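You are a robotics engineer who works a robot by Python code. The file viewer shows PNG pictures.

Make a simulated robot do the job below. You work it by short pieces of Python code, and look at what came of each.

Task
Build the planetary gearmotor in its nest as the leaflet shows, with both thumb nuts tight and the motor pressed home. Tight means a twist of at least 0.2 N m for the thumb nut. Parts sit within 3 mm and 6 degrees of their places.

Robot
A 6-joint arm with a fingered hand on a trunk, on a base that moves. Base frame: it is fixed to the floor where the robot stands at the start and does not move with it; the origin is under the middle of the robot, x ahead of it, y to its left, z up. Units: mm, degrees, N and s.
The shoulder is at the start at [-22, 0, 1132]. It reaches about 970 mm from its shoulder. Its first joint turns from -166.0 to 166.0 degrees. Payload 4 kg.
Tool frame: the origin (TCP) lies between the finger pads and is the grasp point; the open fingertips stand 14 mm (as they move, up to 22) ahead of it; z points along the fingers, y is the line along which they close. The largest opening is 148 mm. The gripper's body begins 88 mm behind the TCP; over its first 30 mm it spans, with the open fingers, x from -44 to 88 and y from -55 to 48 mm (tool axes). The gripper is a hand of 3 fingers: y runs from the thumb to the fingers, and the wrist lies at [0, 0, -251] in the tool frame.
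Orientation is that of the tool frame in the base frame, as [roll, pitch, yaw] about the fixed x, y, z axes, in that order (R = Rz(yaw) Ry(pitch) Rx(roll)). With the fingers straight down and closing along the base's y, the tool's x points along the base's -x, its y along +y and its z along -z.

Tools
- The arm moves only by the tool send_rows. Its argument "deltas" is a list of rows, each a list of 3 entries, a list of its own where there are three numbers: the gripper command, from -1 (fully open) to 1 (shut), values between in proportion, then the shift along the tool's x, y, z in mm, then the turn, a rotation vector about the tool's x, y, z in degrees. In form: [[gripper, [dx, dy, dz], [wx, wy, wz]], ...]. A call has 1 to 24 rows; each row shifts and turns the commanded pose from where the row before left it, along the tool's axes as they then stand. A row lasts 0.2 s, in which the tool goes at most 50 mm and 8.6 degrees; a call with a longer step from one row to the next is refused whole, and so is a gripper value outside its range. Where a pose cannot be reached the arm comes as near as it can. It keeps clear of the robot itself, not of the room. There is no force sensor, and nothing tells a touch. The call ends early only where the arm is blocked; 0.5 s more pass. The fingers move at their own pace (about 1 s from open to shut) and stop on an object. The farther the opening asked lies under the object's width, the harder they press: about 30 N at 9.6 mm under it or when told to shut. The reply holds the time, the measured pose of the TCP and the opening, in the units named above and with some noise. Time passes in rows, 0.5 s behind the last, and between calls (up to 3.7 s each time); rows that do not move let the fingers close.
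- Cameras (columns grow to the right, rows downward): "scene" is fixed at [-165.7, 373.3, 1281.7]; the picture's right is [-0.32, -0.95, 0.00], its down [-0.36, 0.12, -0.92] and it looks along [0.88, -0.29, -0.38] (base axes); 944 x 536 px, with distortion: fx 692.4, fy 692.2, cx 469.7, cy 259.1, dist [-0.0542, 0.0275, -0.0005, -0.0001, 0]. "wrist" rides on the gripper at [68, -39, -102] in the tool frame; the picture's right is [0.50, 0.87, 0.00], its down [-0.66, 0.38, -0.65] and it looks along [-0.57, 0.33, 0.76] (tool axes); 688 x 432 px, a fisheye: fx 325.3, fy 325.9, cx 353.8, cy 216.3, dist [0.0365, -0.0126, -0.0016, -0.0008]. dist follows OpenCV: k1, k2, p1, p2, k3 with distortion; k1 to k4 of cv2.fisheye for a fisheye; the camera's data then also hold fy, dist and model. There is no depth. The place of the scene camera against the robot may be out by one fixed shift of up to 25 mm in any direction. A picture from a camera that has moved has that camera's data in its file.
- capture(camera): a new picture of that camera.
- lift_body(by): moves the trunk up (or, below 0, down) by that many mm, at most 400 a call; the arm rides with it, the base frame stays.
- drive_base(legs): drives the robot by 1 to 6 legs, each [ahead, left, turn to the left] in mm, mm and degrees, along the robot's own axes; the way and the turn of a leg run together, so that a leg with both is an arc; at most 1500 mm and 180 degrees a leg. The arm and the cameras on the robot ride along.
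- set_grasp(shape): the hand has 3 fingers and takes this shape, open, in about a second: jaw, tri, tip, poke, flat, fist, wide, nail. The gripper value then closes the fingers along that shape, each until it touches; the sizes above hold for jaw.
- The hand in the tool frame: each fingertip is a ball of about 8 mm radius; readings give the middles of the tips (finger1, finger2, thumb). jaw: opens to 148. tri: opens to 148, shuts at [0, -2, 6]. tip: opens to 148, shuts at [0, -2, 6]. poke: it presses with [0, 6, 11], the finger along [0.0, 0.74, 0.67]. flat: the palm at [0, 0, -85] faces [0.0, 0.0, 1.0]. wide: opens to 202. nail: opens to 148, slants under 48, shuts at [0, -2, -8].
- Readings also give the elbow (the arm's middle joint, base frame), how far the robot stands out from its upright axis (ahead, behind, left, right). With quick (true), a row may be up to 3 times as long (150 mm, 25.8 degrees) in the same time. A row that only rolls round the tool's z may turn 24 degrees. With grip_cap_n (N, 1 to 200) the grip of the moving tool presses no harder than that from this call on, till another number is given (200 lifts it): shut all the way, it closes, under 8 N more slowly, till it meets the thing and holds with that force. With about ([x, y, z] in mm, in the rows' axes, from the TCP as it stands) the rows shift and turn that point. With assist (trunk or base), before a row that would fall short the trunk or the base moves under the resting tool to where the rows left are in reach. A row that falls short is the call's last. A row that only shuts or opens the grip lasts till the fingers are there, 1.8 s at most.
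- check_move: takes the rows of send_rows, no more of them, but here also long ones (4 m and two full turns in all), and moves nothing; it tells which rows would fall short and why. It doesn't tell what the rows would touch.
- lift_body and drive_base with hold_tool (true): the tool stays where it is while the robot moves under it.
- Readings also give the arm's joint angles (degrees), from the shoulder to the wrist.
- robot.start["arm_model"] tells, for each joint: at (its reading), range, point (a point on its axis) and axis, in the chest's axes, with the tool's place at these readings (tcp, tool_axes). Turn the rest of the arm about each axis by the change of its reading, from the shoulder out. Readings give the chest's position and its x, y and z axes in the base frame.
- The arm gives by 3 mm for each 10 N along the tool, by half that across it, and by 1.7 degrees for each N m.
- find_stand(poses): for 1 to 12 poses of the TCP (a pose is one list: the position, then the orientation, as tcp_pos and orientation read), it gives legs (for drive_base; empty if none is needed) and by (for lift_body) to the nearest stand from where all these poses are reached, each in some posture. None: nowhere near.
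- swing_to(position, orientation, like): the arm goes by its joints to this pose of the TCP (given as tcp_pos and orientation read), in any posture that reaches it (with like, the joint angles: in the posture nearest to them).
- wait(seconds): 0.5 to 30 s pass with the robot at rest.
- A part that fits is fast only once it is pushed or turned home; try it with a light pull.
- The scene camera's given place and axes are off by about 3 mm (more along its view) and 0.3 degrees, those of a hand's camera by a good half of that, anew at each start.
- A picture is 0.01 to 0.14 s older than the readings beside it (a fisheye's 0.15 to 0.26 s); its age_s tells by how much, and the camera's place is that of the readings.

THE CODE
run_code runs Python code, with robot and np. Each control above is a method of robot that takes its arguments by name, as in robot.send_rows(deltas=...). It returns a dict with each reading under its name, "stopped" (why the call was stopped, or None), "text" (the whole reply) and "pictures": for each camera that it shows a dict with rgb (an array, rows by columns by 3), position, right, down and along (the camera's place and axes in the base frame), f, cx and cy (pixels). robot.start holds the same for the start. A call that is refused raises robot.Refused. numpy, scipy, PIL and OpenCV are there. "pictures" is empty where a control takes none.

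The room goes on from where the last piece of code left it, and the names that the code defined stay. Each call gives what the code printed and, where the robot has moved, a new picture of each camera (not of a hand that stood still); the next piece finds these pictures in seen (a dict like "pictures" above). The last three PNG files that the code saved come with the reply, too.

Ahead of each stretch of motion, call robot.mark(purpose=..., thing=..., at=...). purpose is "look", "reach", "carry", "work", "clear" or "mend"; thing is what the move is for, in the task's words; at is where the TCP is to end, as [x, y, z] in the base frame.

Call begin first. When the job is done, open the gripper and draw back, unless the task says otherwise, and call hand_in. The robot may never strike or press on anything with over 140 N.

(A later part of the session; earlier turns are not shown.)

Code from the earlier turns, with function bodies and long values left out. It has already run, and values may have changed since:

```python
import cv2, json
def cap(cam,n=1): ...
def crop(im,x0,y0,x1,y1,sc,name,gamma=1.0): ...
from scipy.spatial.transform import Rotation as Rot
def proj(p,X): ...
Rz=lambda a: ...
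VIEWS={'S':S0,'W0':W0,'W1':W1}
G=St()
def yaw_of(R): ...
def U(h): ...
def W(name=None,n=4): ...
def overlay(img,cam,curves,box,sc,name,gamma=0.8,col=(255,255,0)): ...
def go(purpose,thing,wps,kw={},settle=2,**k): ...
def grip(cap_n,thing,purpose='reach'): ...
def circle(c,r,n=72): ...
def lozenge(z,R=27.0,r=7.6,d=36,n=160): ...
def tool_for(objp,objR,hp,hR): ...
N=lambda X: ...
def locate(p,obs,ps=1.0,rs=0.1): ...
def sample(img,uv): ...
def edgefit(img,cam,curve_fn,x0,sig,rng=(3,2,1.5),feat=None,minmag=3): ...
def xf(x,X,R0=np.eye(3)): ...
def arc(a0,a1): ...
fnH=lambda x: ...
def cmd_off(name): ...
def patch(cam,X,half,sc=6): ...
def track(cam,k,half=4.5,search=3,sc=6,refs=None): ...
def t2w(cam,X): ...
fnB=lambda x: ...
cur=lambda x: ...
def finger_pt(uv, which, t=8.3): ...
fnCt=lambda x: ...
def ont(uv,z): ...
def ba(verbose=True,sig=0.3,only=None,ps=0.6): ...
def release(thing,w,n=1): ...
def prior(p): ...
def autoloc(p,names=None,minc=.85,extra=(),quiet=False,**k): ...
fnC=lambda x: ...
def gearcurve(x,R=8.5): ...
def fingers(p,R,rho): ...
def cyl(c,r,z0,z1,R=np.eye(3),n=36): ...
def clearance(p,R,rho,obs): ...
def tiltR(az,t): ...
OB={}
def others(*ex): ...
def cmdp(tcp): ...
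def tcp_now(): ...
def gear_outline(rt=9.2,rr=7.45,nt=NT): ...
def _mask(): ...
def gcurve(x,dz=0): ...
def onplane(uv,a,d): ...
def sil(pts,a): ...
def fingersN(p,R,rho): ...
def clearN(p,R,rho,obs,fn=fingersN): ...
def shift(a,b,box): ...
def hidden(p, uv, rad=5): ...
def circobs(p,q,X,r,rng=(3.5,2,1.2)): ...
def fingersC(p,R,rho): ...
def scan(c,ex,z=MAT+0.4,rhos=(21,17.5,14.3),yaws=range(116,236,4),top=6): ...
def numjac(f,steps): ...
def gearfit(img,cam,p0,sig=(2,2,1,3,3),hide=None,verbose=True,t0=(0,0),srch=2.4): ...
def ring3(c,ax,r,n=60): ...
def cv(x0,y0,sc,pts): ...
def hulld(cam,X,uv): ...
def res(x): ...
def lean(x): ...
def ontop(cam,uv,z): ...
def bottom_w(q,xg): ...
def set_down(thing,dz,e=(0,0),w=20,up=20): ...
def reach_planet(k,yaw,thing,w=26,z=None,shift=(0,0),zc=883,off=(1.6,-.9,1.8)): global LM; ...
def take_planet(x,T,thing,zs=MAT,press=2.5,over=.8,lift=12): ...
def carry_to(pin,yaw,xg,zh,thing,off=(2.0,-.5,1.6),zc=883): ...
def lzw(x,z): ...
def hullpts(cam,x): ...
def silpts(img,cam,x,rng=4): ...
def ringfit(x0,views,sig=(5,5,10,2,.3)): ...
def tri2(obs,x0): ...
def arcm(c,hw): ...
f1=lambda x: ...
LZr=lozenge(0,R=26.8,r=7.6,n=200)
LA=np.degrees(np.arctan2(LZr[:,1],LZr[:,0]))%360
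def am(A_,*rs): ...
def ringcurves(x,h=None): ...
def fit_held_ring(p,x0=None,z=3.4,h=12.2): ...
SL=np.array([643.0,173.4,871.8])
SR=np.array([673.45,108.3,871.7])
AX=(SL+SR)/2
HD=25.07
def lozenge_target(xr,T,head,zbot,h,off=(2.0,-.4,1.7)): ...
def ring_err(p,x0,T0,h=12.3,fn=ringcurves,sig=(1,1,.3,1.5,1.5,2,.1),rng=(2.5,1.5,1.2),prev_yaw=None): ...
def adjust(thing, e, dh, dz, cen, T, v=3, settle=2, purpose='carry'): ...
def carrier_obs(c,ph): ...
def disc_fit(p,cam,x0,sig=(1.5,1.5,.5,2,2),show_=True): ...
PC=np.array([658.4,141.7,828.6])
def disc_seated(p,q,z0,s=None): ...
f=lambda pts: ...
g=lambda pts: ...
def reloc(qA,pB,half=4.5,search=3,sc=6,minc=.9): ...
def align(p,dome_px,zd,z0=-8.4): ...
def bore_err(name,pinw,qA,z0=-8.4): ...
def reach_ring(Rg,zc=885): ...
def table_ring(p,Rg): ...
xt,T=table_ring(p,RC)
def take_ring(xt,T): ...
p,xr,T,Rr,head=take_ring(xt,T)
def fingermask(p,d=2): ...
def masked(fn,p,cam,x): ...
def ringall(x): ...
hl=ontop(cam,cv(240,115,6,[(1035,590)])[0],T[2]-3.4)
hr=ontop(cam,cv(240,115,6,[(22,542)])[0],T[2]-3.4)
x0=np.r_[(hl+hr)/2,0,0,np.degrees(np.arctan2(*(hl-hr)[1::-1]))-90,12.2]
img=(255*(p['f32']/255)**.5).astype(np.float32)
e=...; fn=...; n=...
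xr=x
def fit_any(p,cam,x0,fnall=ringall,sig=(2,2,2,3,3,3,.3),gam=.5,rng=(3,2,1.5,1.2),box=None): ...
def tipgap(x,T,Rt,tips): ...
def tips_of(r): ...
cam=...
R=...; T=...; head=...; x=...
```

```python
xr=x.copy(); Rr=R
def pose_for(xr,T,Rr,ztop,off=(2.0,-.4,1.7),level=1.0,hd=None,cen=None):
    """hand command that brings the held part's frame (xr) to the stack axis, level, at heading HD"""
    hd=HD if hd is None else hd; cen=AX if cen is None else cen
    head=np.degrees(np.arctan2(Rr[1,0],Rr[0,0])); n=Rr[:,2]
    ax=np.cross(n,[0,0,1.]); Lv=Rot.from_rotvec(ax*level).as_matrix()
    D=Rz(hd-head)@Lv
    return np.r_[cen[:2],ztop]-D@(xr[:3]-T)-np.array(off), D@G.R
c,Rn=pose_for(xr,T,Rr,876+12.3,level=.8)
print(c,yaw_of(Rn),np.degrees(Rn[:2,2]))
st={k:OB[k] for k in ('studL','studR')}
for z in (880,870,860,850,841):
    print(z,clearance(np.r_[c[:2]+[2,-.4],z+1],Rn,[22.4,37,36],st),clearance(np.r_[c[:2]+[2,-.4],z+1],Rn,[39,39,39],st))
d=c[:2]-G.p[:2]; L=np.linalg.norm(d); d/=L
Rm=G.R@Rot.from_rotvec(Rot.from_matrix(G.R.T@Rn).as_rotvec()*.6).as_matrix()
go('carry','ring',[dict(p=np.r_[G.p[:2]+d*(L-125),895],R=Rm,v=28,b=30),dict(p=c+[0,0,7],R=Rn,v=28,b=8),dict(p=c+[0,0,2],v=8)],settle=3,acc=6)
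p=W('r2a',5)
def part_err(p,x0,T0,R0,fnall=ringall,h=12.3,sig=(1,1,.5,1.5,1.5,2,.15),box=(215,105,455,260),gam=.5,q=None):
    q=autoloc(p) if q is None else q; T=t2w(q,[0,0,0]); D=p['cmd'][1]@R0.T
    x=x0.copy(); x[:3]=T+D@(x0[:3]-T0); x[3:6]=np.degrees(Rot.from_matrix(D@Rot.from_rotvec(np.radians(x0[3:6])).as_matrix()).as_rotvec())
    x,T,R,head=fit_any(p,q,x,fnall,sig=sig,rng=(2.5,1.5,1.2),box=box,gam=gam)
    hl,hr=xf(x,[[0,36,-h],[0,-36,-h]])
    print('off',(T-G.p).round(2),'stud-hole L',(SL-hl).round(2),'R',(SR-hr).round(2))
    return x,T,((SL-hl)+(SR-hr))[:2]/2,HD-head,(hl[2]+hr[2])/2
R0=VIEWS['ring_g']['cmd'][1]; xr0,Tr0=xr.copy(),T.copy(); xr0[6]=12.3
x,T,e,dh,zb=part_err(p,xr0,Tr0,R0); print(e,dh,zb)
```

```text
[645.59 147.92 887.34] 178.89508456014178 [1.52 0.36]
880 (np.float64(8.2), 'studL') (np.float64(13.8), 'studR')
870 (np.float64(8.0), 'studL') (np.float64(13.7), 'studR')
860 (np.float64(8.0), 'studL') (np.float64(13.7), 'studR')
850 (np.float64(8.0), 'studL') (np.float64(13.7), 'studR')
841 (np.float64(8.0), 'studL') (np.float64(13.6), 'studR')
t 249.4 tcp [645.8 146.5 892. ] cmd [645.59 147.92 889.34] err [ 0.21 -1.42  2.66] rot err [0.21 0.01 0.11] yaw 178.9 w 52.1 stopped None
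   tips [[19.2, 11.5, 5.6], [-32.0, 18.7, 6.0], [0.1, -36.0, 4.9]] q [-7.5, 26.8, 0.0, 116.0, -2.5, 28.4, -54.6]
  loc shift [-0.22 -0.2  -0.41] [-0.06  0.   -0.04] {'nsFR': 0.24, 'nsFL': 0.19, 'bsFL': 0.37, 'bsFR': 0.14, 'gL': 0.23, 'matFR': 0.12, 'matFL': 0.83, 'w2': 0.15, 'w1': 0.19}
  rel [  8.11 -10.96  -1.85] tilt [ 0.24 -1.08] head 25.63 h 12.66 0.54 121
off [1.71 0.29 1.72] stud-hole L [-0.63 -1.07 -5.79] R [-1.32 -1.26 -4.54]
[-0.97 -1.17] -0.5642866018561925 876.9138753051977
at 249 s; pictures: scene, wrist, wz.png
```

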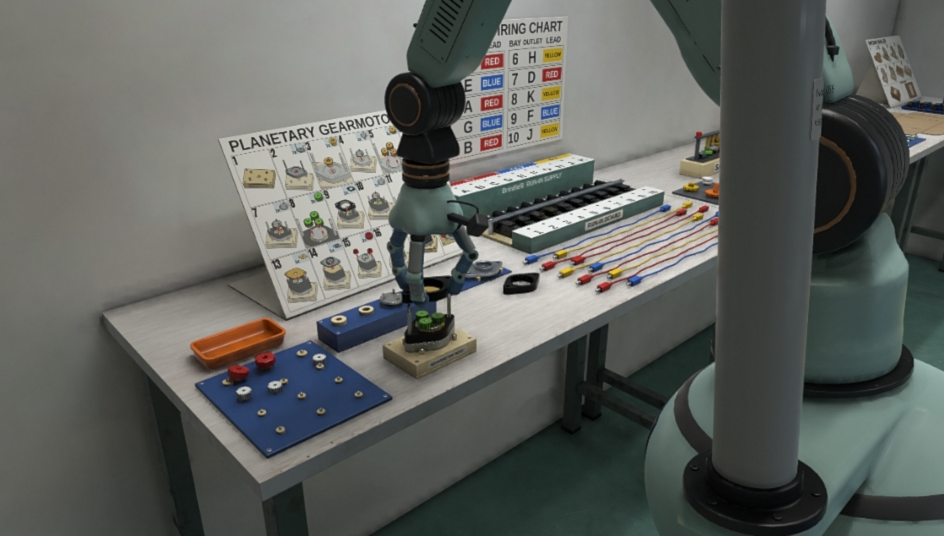

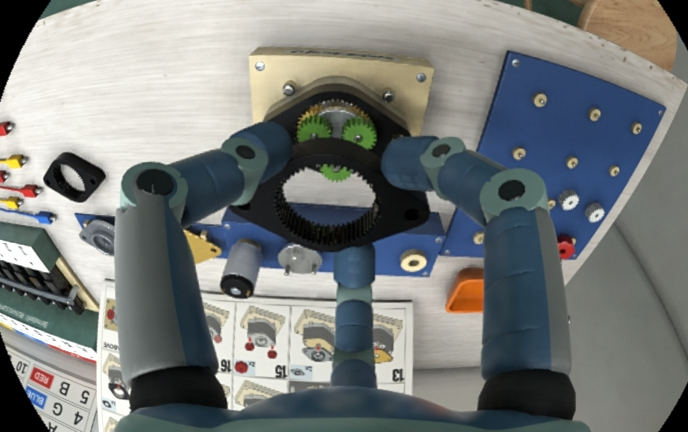

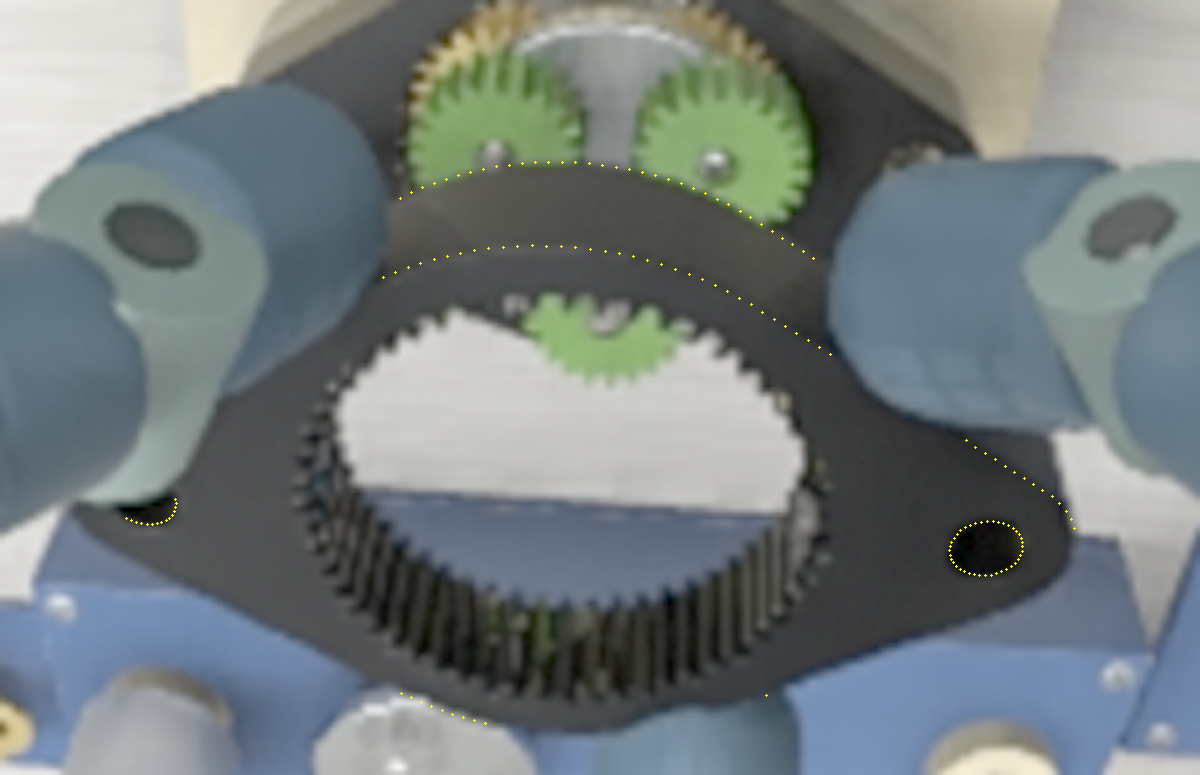

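```python
FM=[None]
def masked(fn,p,cam,x):
    M=fingermask(p) if FM[0] is None else FM[0]; ms=[]
    for c_,m in fn(x):
        uv=np.round(proj(cam,c_)).astype(int); ms.append(m*(M[np.clip(uv[:,1],0,431),np.clip(uv[:,0],0,687)]==0))
    return lambda y:[(c_,m) for (c_,_),m in zip(fn(y),ms)]
FM[0]=fingermask(VIEWS['ring_g'])
for gam in (1,.5):
    x,T,e,dh,zb=part_err(p,xr0,Tr0,R0,gam=gam); print(e,dh,zb)
q=autoloc(p,quiet=True); T=t2w(q,[0,0,0]); D=p['cmd'][1]@R0.T
hl,hr=T+(xf(xr0,[[0,36,-12.3],[0,-36,-12.3]])-Tr0)@D.T; print('by first fit',SL-hl,SR-hr)
```

```text
loc shift [-0.22 -0.2  -0.41] [-0.06  0.   -0.04] {'nsFR': 0.24, 'nsFL': 0.19, 'bsFL': 0.37, 'bsFR': 0.14, 'gL': 0.23, 'matFR': 0.12, 'matFL': 0.83, 'w2': 0.15, 'w1': 0.19}
  rel [  8.46 -11.15  -2.26] tilt [-0.2  -1.35] head 26.06 h 13.16 0.46 177
off [1.71 0.29 1.72] stud-hole L [-0.89 -1.12 -5.55] R [-2.06 -1.56 -3.96]
[-1.48 -1.34] -0.9870209072674072 876.505920623507
  loc shift [-0.22 -0.2  -0.41] [-0.06  0.   -0.04] {'nsFR': 0.24, 'nsFL': 0.19, 'bsFL': 0.37, 'bsFR': 0.14, 'gL': 0.23, 'matFR': 0.12, 'matFL': 0.83, 'w2': 0.15, 'w1': 0.19}
  rel [  8.19 -10.9   -1.93] tilt [ 0.31 -0.82] head 25.44 h 12.67 0.47 187
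off [1.71 0.29 1.72] stud-hole L [-0.77 -1.12 -5.54] R [-1.25 -1.21 -4.62]
[-1.01 -1.16] -0.374238684149816 876.8297564939022
by first fit [ 0.4  -0.73 -6.27] [ 0.35 -0.61 -6.27]
at 249 s; pictures: wz.png
```

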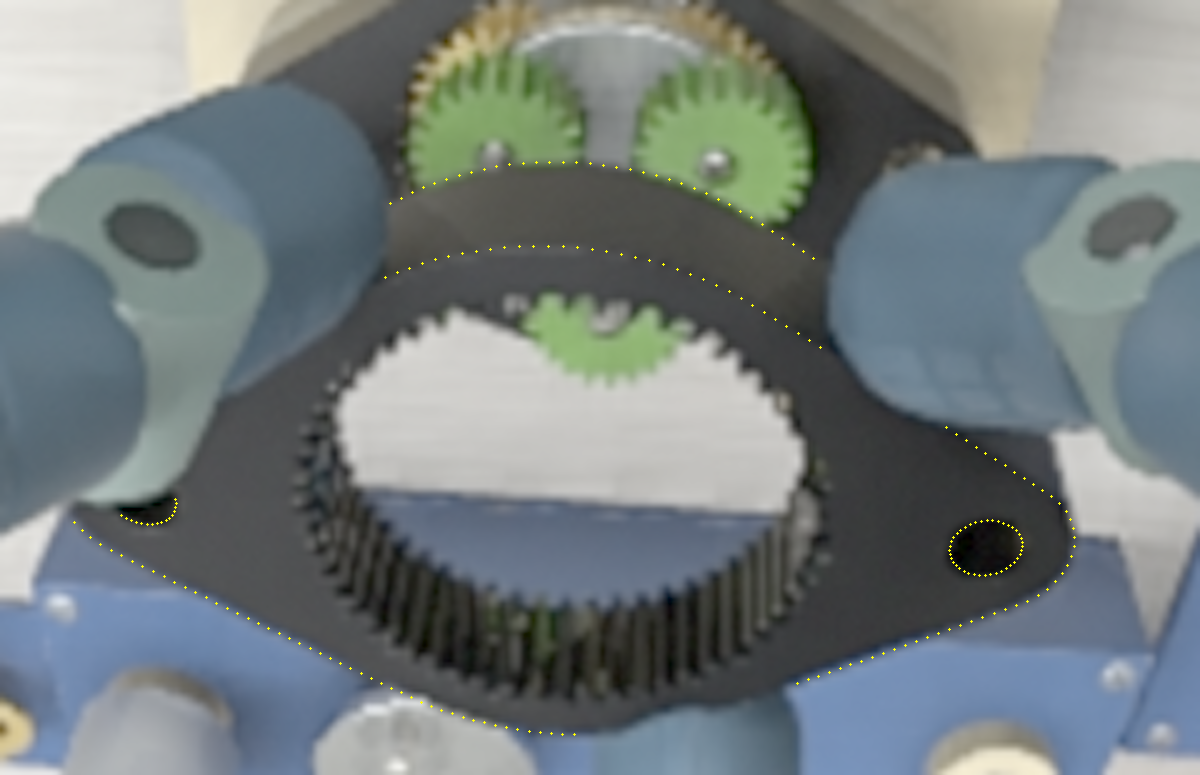

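```python
def adjust(thing,e,dh,dz,cen,T,v=3,settle=2,purpose='carry',tilt=None):
    D=Rz(dh) if tilt is None else Rz(dh)@Rot.from_rotvec(np.radians(tilt)).as_matrix()
    rel=cen[:3]-T; pp=G.p+np.r_[e,dz]+rel-D@rel
    return go(purpose,thing,[dict(p=pp,R=D@G.R,v=v)],settle=settle,acc=6)
x1,T1,R1=x.copy(),T.copy(),G.R.copy()
adjust('ring',(-.8,-1.05),-.2,-3.2,x,T)
p=W('r2b',5); x1[6]=12.4
x,T,e,dh,zb=part_err(p,x1,T1,R1); print(e,dh,zb)
```

```text
t 250.3 tcp [644.4 145.3 885.8] cmd [644.81 146.91 886.14] err [-0.41 -1.61 -0.34] rot err [0.21 0.01 0.31] yaw 178.7 w 52.1 stopped None
   tips [[19.2, 11.5, 5.6], [-32.0, 18.7, 6.0], [0.1, -36.0, 4.9]] q [-7.4, 27.2, 0.0, 116.3, -2.6, 27.8, -54.6]
  loc shift [-0.76 -0.48 -0.12] [0.03 0.01 0.05] {'nsFR': 0.23, 'nsFL': 0.12, 'bsFL': 0.55, 'bsFR': 0.03, 'gL': 0.08, 'matFR': 0.23, 'matFL': 0.47, 'w2': 0.14, 'w1': 0.28}
  rel [  8.31 -10.74  -2.  ] tilt [ 0.14 -0.56] head 25.06 h 12.64 0.56 193
off [1.   0.27 1.99] stud-hole L [ 0.44 -0.28 -2.37] R [ 0.4  -0.16 -1.78]
[ 0.42 -0.22] 0.009293974117849046 873.8250541609216
at 250 s; pictures: scene, wrist, wz.png
```

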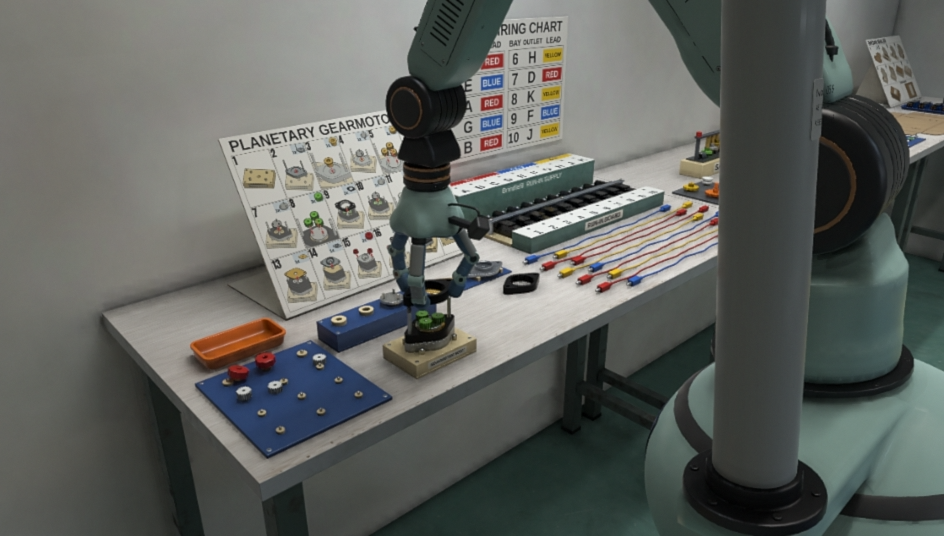

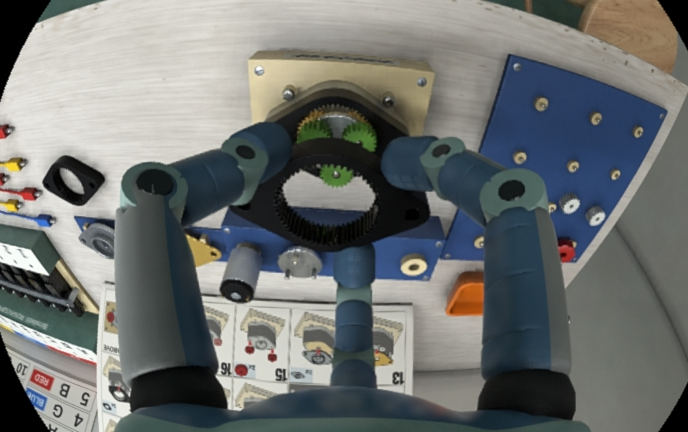

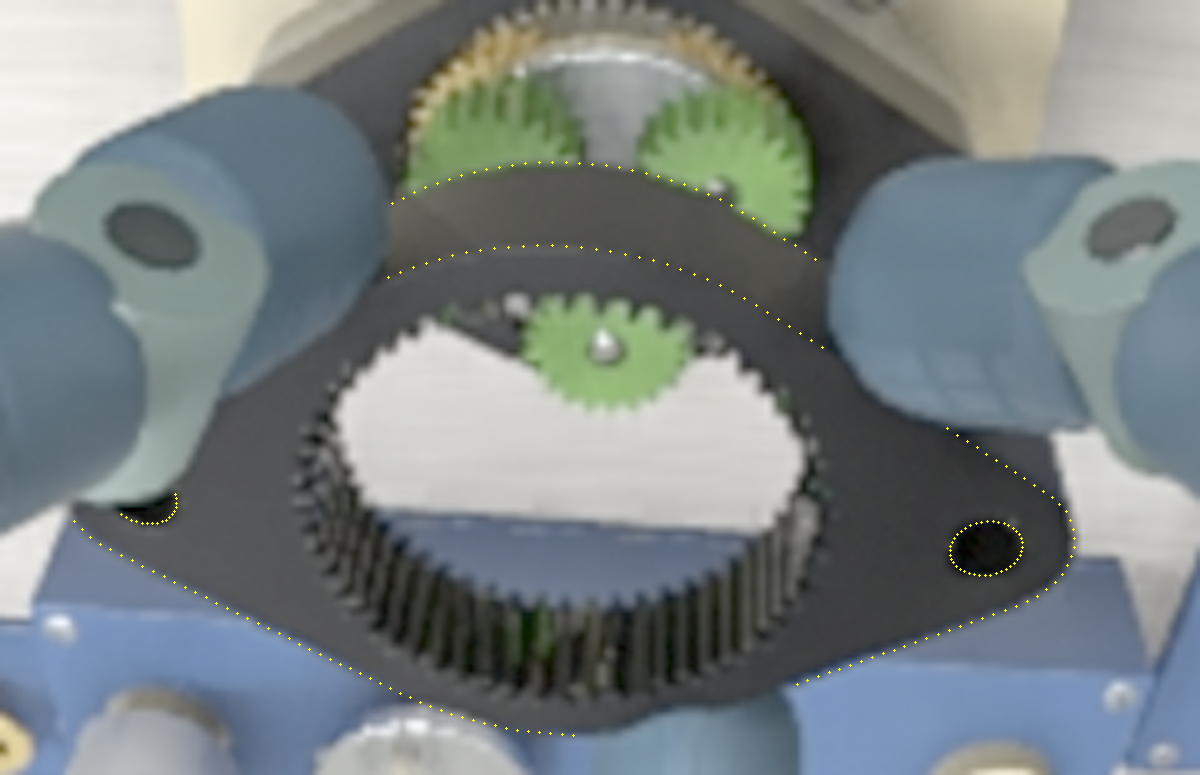

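```python
x1,T1,R1=x.copy(),T.copy(),G.R.copy()
go('carry','ring',[dict(p=G.p+np.r_[.45,-.15,-1.5],v=2,b=.5),dict(p=G.p+np.r_[.45,-.15,-11],v=2.2)],settle=2,acc=6)
p=W('r2c',5); x1[6]=12.4
x,T,e,dh,zb=part_err(p,x1,T1,R1); print(e,dh,zb)
```

```text
t 252.0 tcp [645.5 145.5 875.6] cmd [645.26 146.76 875.14] err [ 0.24 -1.26  0.46] rot err [0.21 0.01 0.31] yaw 178.7 w 51.9 stopped None
   tips [[19.2, 11.5, 5.6], [-31.8, 19.1, 4.6], [0.1, -36.0, 4.9]] q [-7.3, 28.6, 0.0, 116.2, -2.7, 26.5, -54.6]
  loc shift [-0.09 -0.78 -0.9 ] [ 0.06 -0.05 -0.05] {'nsFR': 0.2, 'nsFL': 0.12, 'bsFL': 0.28, 'bsFR': 0.07, 'gL': 0.13, 'matFR': 0.17, 'matFL': 0.7, 'w2': 0.3, 'w1': 0.23}
  rel [  8.1  -10.55  -1.65] tilt [ 0.16 -0.2 ] head 24.65 h 12.53 0.47 189
off [1.64 0.01 1.2 ] stud-hole L [-0.59  0.09  9.28] R [-0.17  0.43  9.43]
[-0.38  0.26] 0.4191362488127126 862.3944373724895
at 252 s; pictures: scene, wrist, wz.png
```

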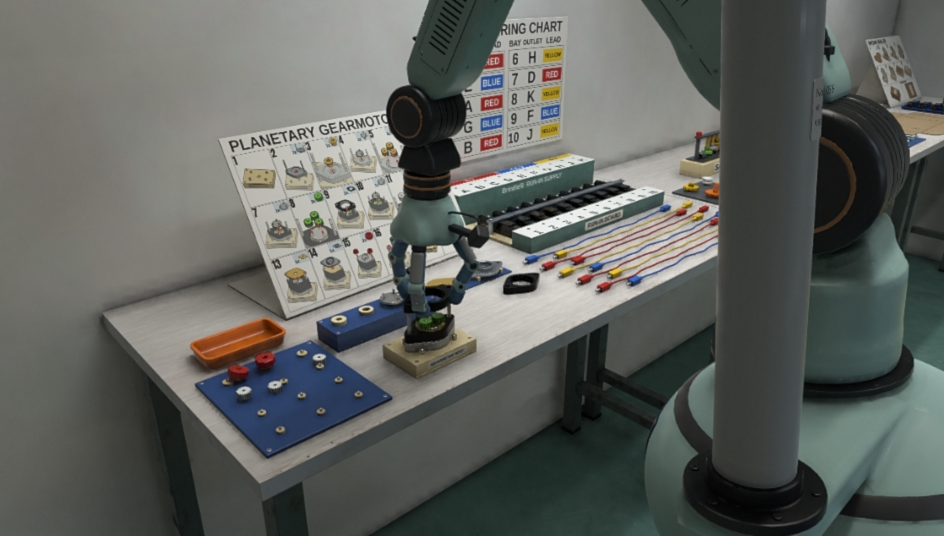

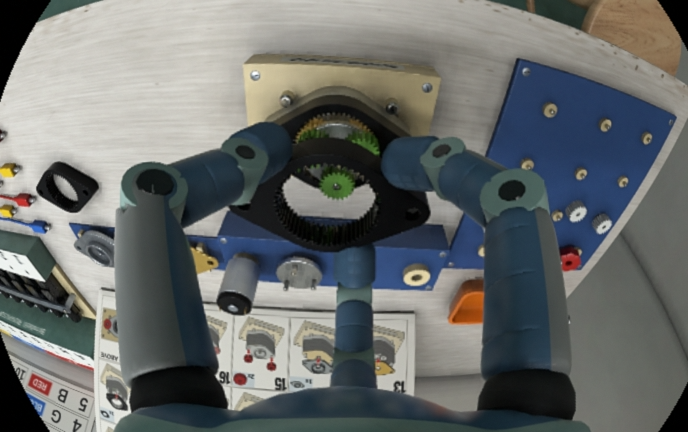

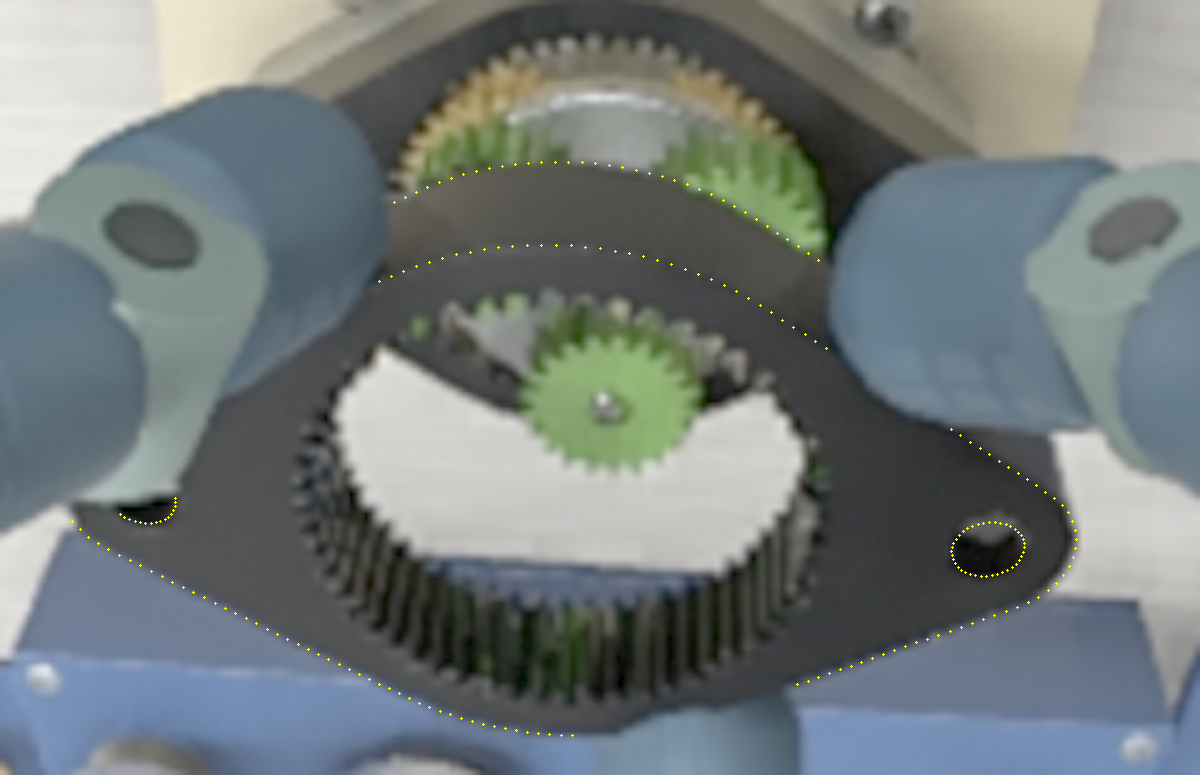

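```python
x1,T1,R1=x.copy(),T.copy(),G.R.copy()
go('carry','ring',[dict(p=G.p+np.r_[-.2,.1,-19],v=8,b=2),dict(p=G.p+np.r_[-.2,.1,828.2-zb],v=3)],settle=2,acc=6)
p=W('r2d',5); x1[6]=12.4
x,T,e,dh,zb=part_err(p,x1,T1,R1); print(e,dh,zb,x[2])
```

```text
t 254.1 tcp [644.6 146.4 847.5] cmd [645.06 146.86 840.95] err [-0.46 -0.46  6.55] rot err [ 0.21 -0.29  0.31] yaw 178.7 w 53.9 stopped None
   tips [[18.3, 9.5, 2.6], [-33.1, 20.1, 3.8], [-0.2, -35.2, 5.1]] q [-7.5, 32.3, 0.0, 116.1, -3.5, 22.7, -53.6]
  loc shift [-1.68 -0.92  5.6 ] [-0.04  0.05  0.05] {'nsFR': 0.28, 'nsFL': 0.27, 'bsFL': 0.31, 'bsFR': 0.12, 'matFR': 0.16, 'w2': 0.2, 'w1': 0.27}
  rel [  6.56 -10.56  -0.54] tilt [ 2.09 -2.  ] head 24.06 h 8.86 0.41 80
off [0.67 0.07 8.23] stud-hole L [ 2.19  0.36 34.2 ] R [ 3.38  1.   36.61]
[2.78 0.68] 1.005602913301324 836.3483411124296 848.6326217800638
at 254 s; pictures: scene, wrist, wz.png
```

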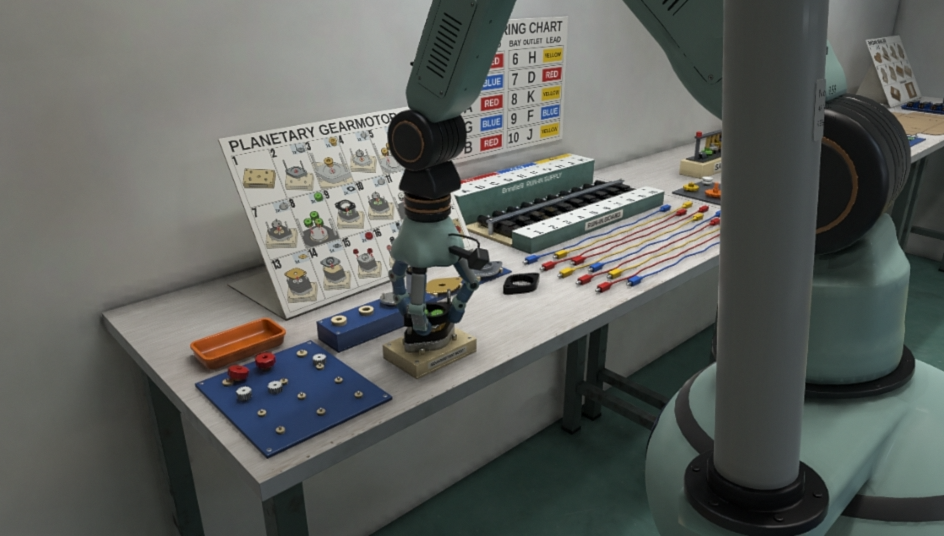

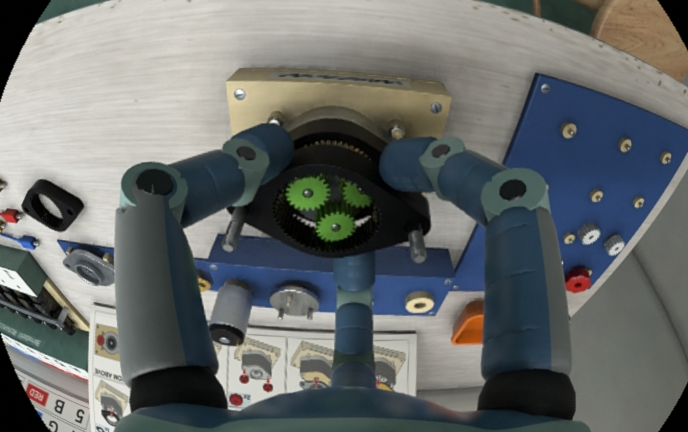

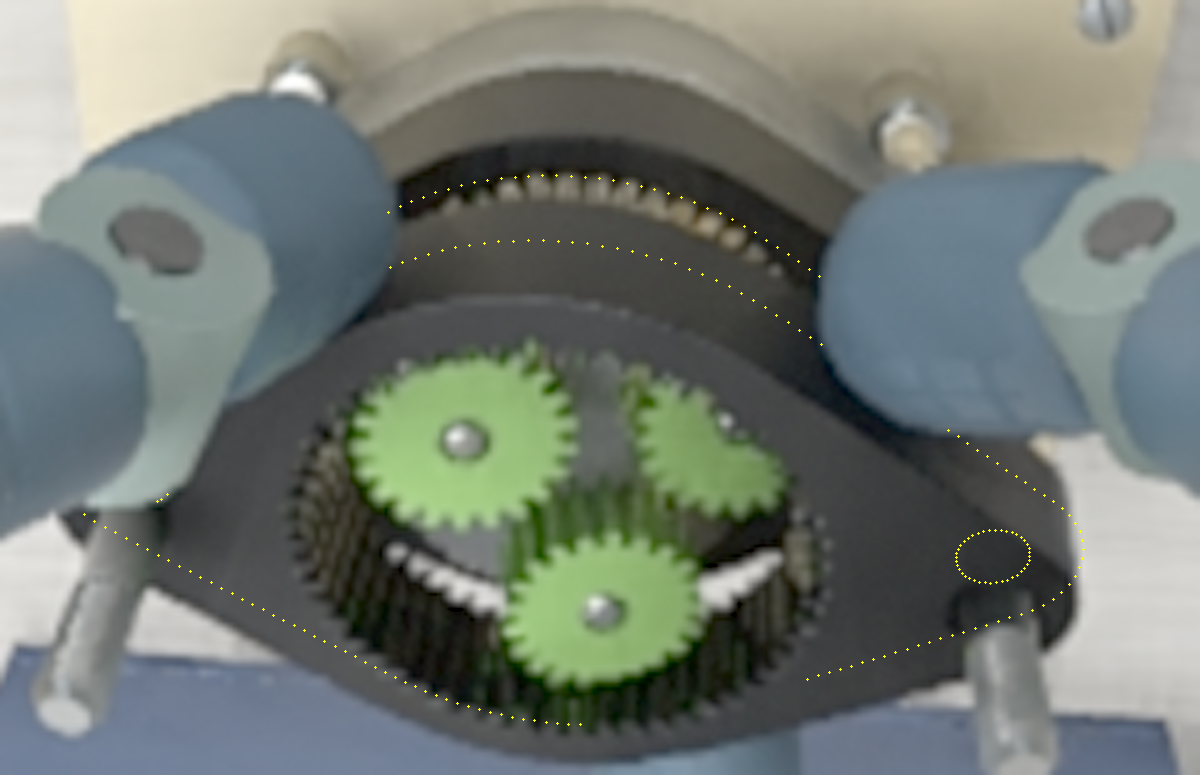

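```python
crop(p['f32'],215,105,455,285,6,'wz.png',0.5)
s=cap('scene',6); crop(s['f32'],385,285,480,375,10,'sz.png',0.6)
q=autoloc(p,quiet=True)
for nm,u in dict(R=(463,438),B=(601,609),L=(727,422)).items():
    for z in (838,840.7,843):
        X=ontop(q,cv(215,105,5,[u])[0],z); print(nm,z,X.round(1),np.linalg.norm(X[:2]-PC[:2]).round(1),(np.degrees(np.arctan2(*(X[:2]-PC[:2])[::-1]))%360).round(1))
for nm,u in dict(L=(995,606),R=(127,520)).items():
    for z in (848,851,853,855):
        X=ontop(q,cv(215,105,5,[u])[0],z); print('hole',nm,z,(X-(SL if nm=='L' else SR)).round(1))
```

```text
R 838 [660.9 132.1 838. ] 9.9 284.8
R 840.7 [658.8 131.5 840.7] 10.2 272.2
R 843 [657. 131. 843.] 10.8 262.4
B 838 [673.6 152.1 838. ] 18.4 34.4
B 840.7 [671.2 151.  840.7] 15.8 36.2
B 843 [669.1 150.1 843. ] 13.6 38.2
L 838 [648.1 151.3 838. ] 14.1 136.8
L 840.7 [646.3 150.2 840.7] 14.8 144.7
L 843 [644.8 149.3 843. ] 15.6 150.8
hole L 848 [  4.4   4.4 -23.8]
hole L 851 [  2.2   2.3 -20.8]
hole L 853 [  0.7   0.9 -18.8]
hole L 855 [ -0.8  -0.5 -16.8]
hole R 848 [  1.9  -0.6 -23.7]
hole R 851 [ -1.1  -0.6 -20.7]
hole R 853 [ -3.2  -0.6 -18.7]
hole R 855 [ -5.2  -0.6 -16.7]
at 254 s; pictures: wz.png, sz.png
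```

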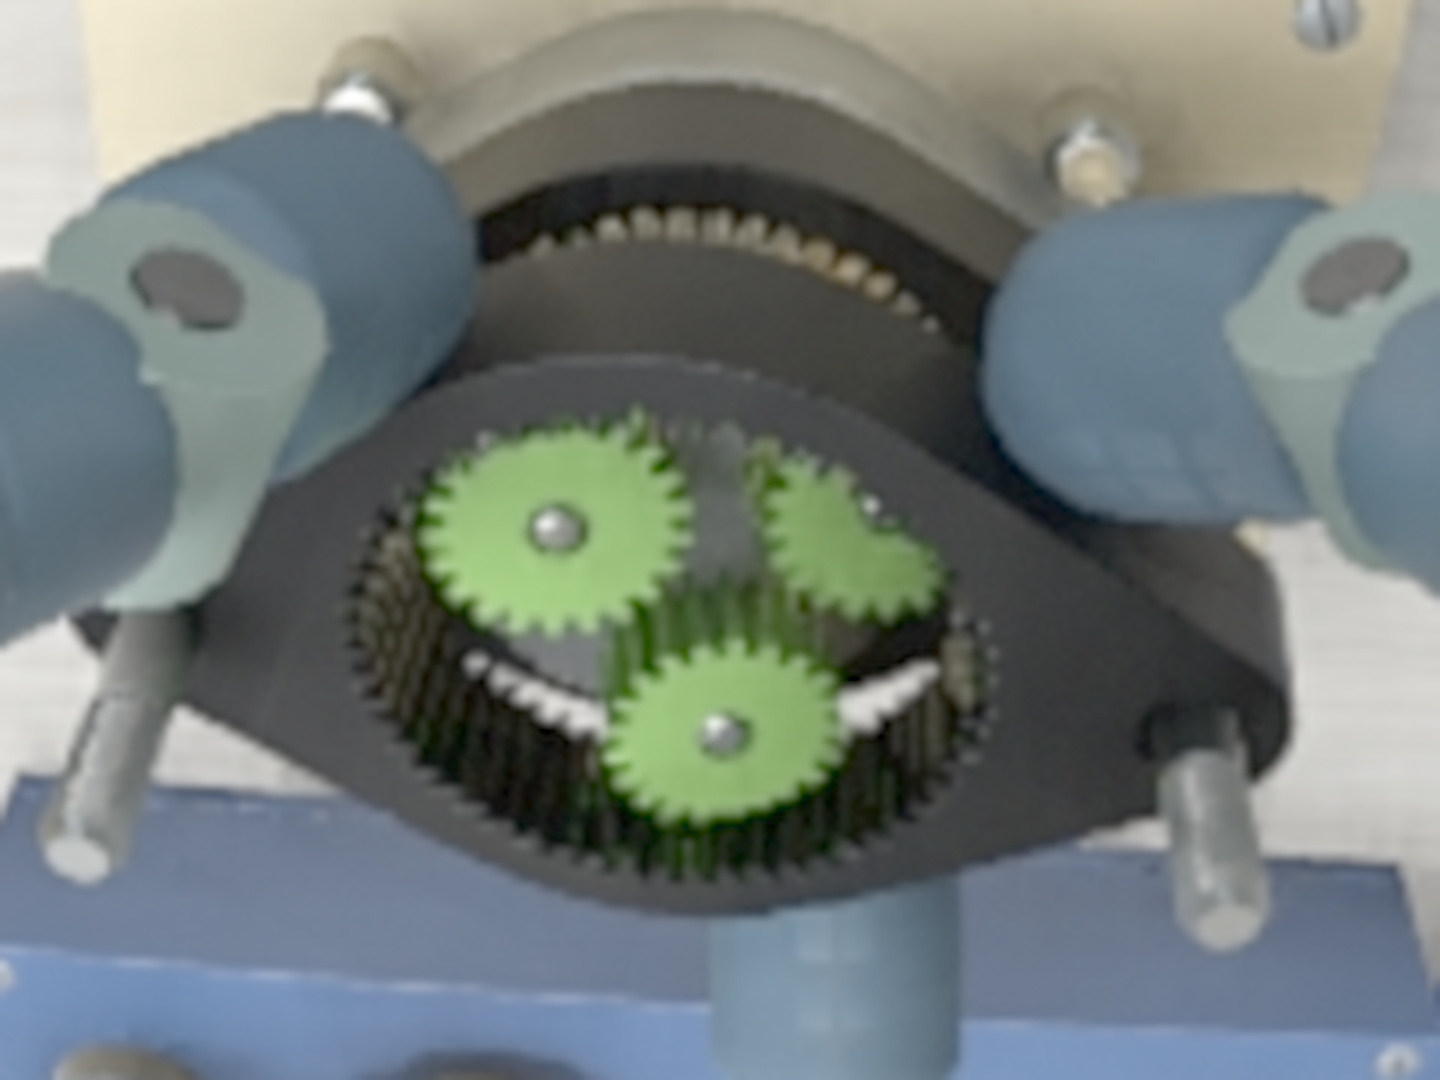

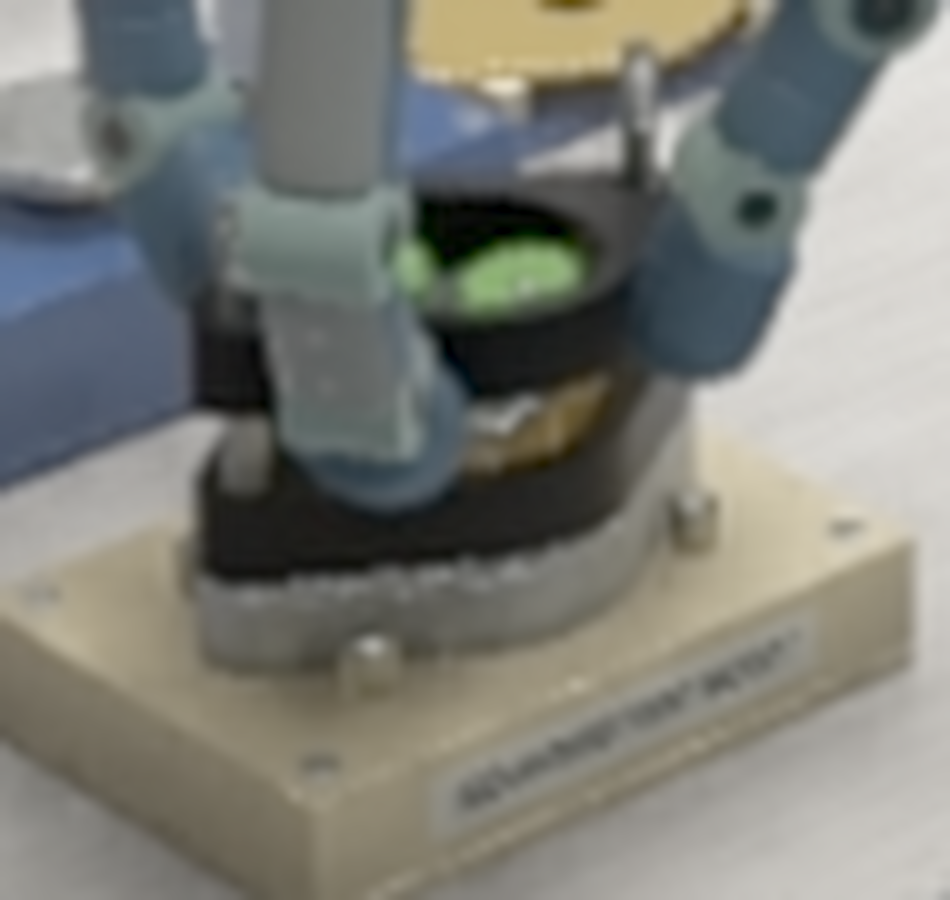

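```python
go('mend','ring',[dict(p=G.p+[0,0,13],v=4)],settle=3,acc=6)
p=W('r2e',6); q=autoloc(p); print(t2w(q,[0,0,0])-G.p)
crop(p['f32'],215,105,455,285,6,'wz.png',0.5)
s=cap('scene',6); crop(s['f32'],385,285,480,375,10,'sz.png',0.6)
```

```text
t 255.6 tcp [645.7 146.7 854.3] cmd [645.06 146.86 853.95] err [ 0.64 -0.16  0.35] rot err [ 0.21 -0.09  0.31] yaw 178.7 w 53.3 stopped None
   tips [[17.7, 9.9, 3.9], [-32.7, 20.3, 5.2], [-0.2, -35.2, 5.1]] q [-7.4, 31.4, 0.0, 116.1, -2.9, 23.8, -54.2]
  loc shift [-0.48 -0.53 -1.06] [ 0.01  0.02 -0.04] {'nsFR': 0.31, 'nsFL': 0.04, 'bsFL': 0.27, 'bsFR': 0.17, 'gL': 0.14, 'matFR': 0.12, 'w2': 0.08, 'w1': 0.15}
[1.38 0.17 1.1 ]
at 256 s; pictures: scene, wrist, wz.png, sz.png
```

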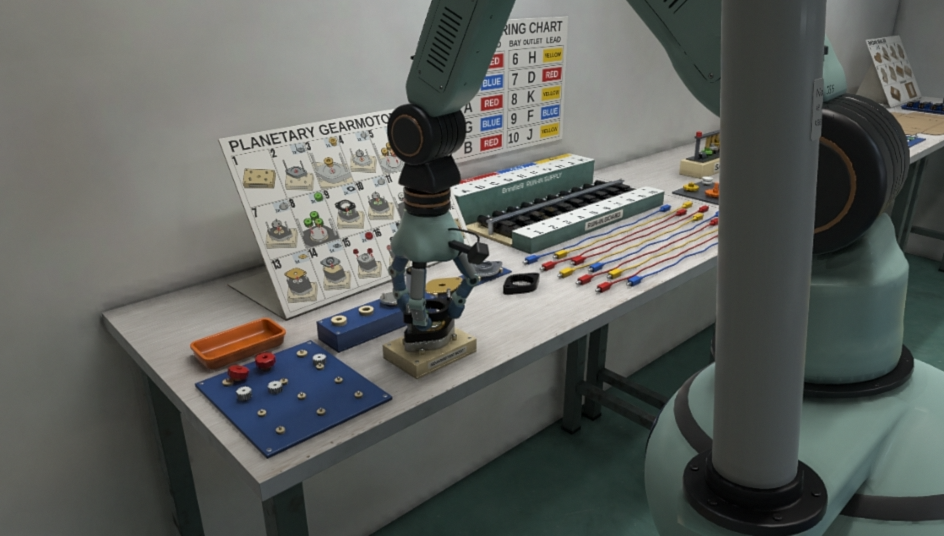

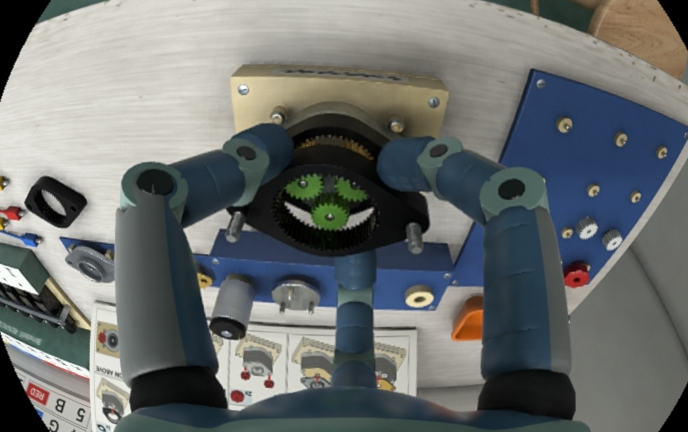

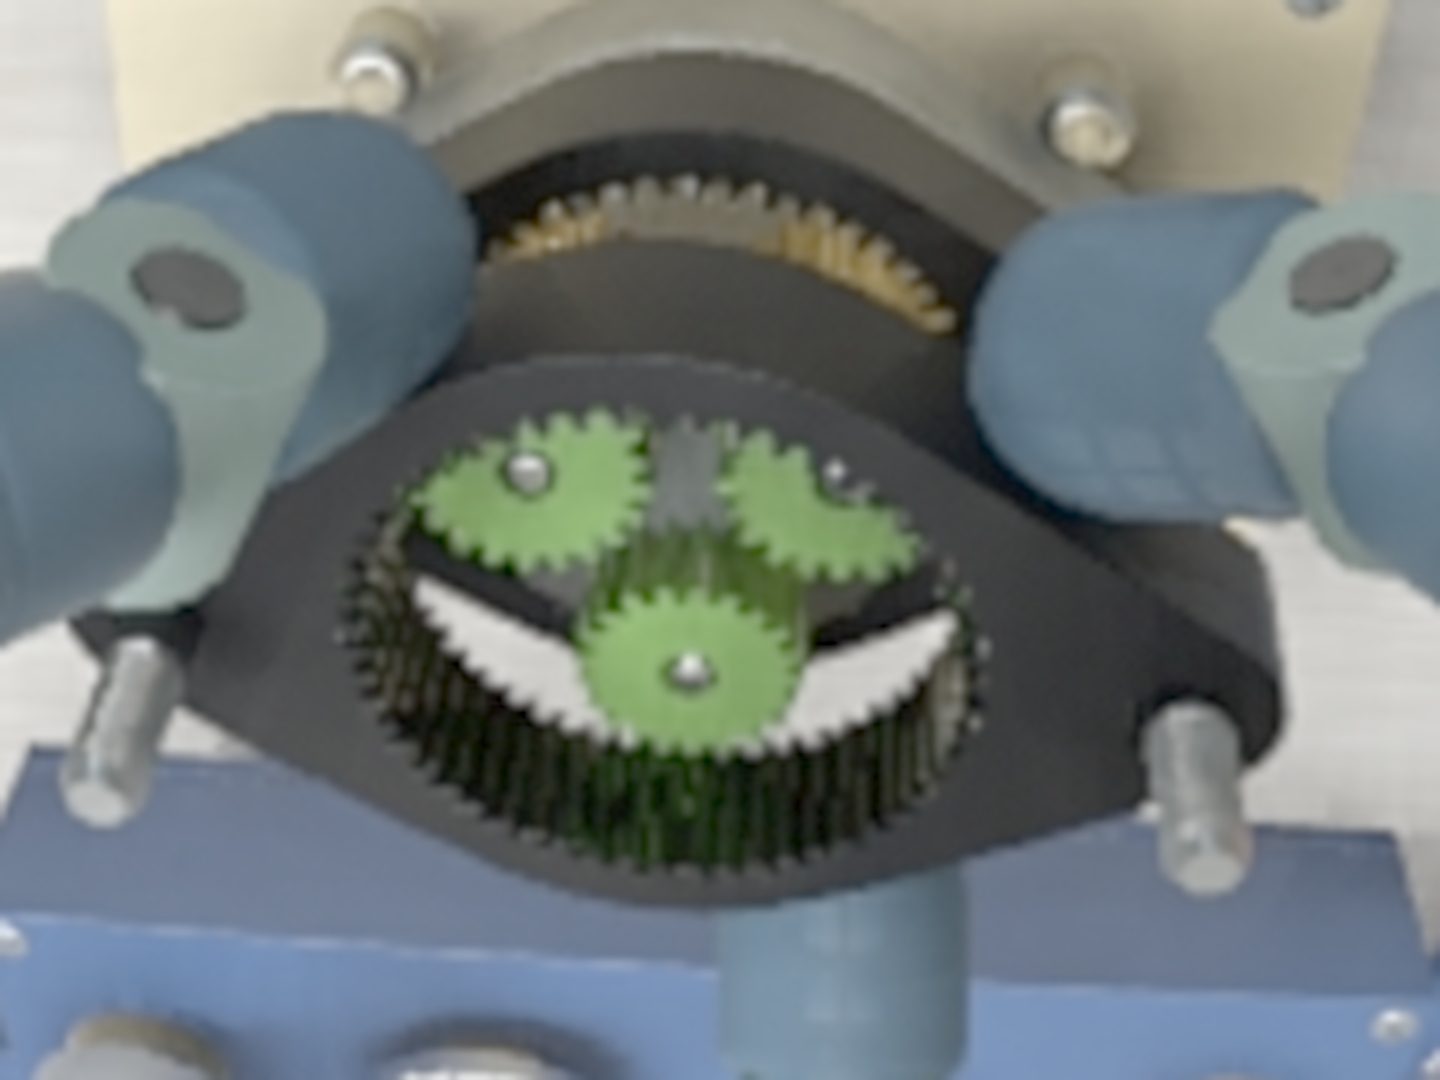

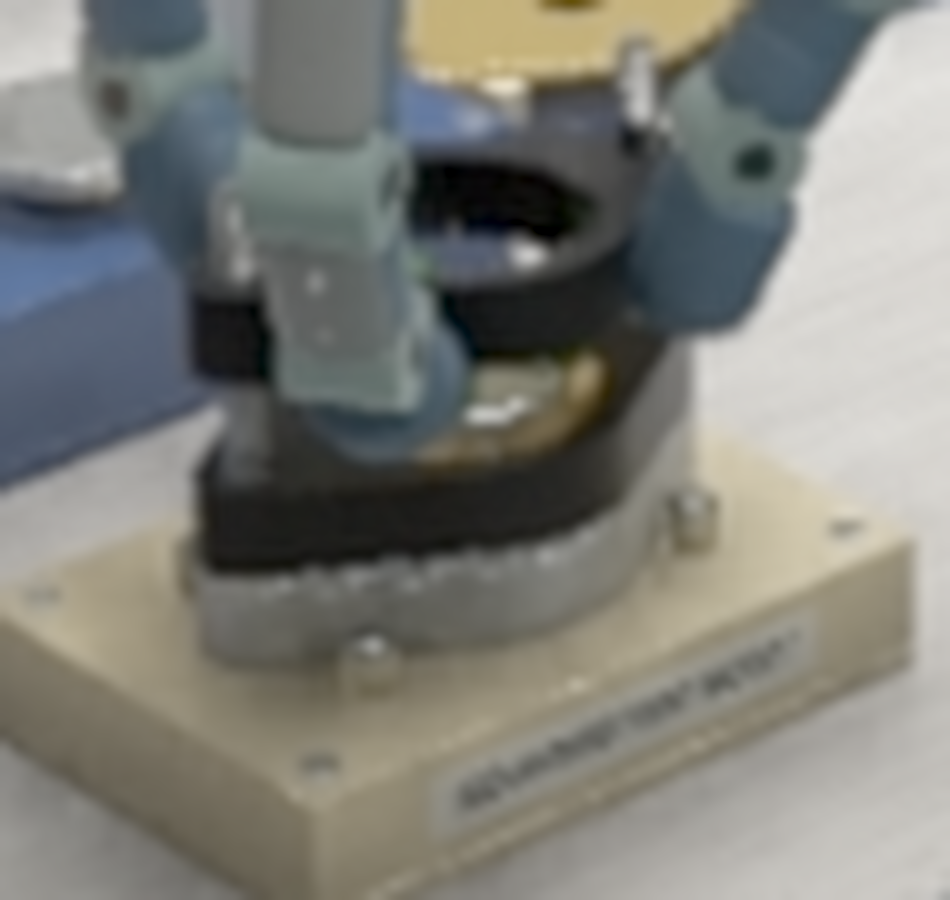

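```python
def pins(q,pts,z=840.7):
    X=np.array([ontop(q,u,z) for u in pts]); c=X.mean(0)
    print('centre',c[:2].round(2),'-AX',(c[:2]-AX[:2]).round(2),'in (head,left)',(Rz(-HD)@np.r_[c[:2]-AX[:2],0])[:2].round(2),'r',np.linalg.norm(X-c,axis=1).round(2),'az',(np.degrees(np.arctan2((X-c)[:,1],(X-c)[:,0]))%360).round(1)); return X
print(AX,PC)
X=pins(q,cv(215,105,6,[(527,470),(690,670),(838,473)]))
v=VIEWS['r2a']; qa=autoloc(v,quiet=True); pins(qa,cv(215,105,5,[(492,157),(608,316),(716,163)]))
v=VIEWS['g1d']; qa=autoloc(v,quiet=True); print(ontop(qa,cv(280,110,6,[(437,321)])[0],840.7),ontop(qa,cv(280,110,6,[(577,526)])[0],840.7))
T=t2w(q,[0,0,0])
def ringon(x):
    L=[(LZr,np.ones(len(LZr))),(LZr-[0,0,x[6]],am(LA,(125,235)))]
    return [(xf(x,c),m) for c,m in L]
x,T,R,head=fit_any(p,q,np.r_[AX[:2],857.3,2.5,1.5,HD,12.4],ringon,sig=(.4,.4,2,3,3,1,.1),box=(215,105,455,285),rng=(4,3,2,1.2)); print(x,T)
```

```text
[658.23 140.85 871.75] [658.4 141.7 828.6]
centre [660.6  141.98] -AX [2.38 1.13] in (head,left) [2.63 0.01] r [13.11 13.08 13.14] az [268.3  28.1 148.1]
centre [657.76 142.82] -AX [-0.46  1.97] in (head,left) [0.42 1.98] r [13.54 13.13 13.22] az [268.   28.6 146.8]
[657.35 129.83 840.7 ] [670.05 149.15 840.7 ]
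  rel [  9.81 -11.6    0.86] tilt [ 2.57 -3.62] head 25.73 h 12.74 0.27 167
[660.31 140.83 855.91   2.98   3.35  25.63  12.74] [646.44 147.03 855.05]
at 256 s; pictures: wz.png
```

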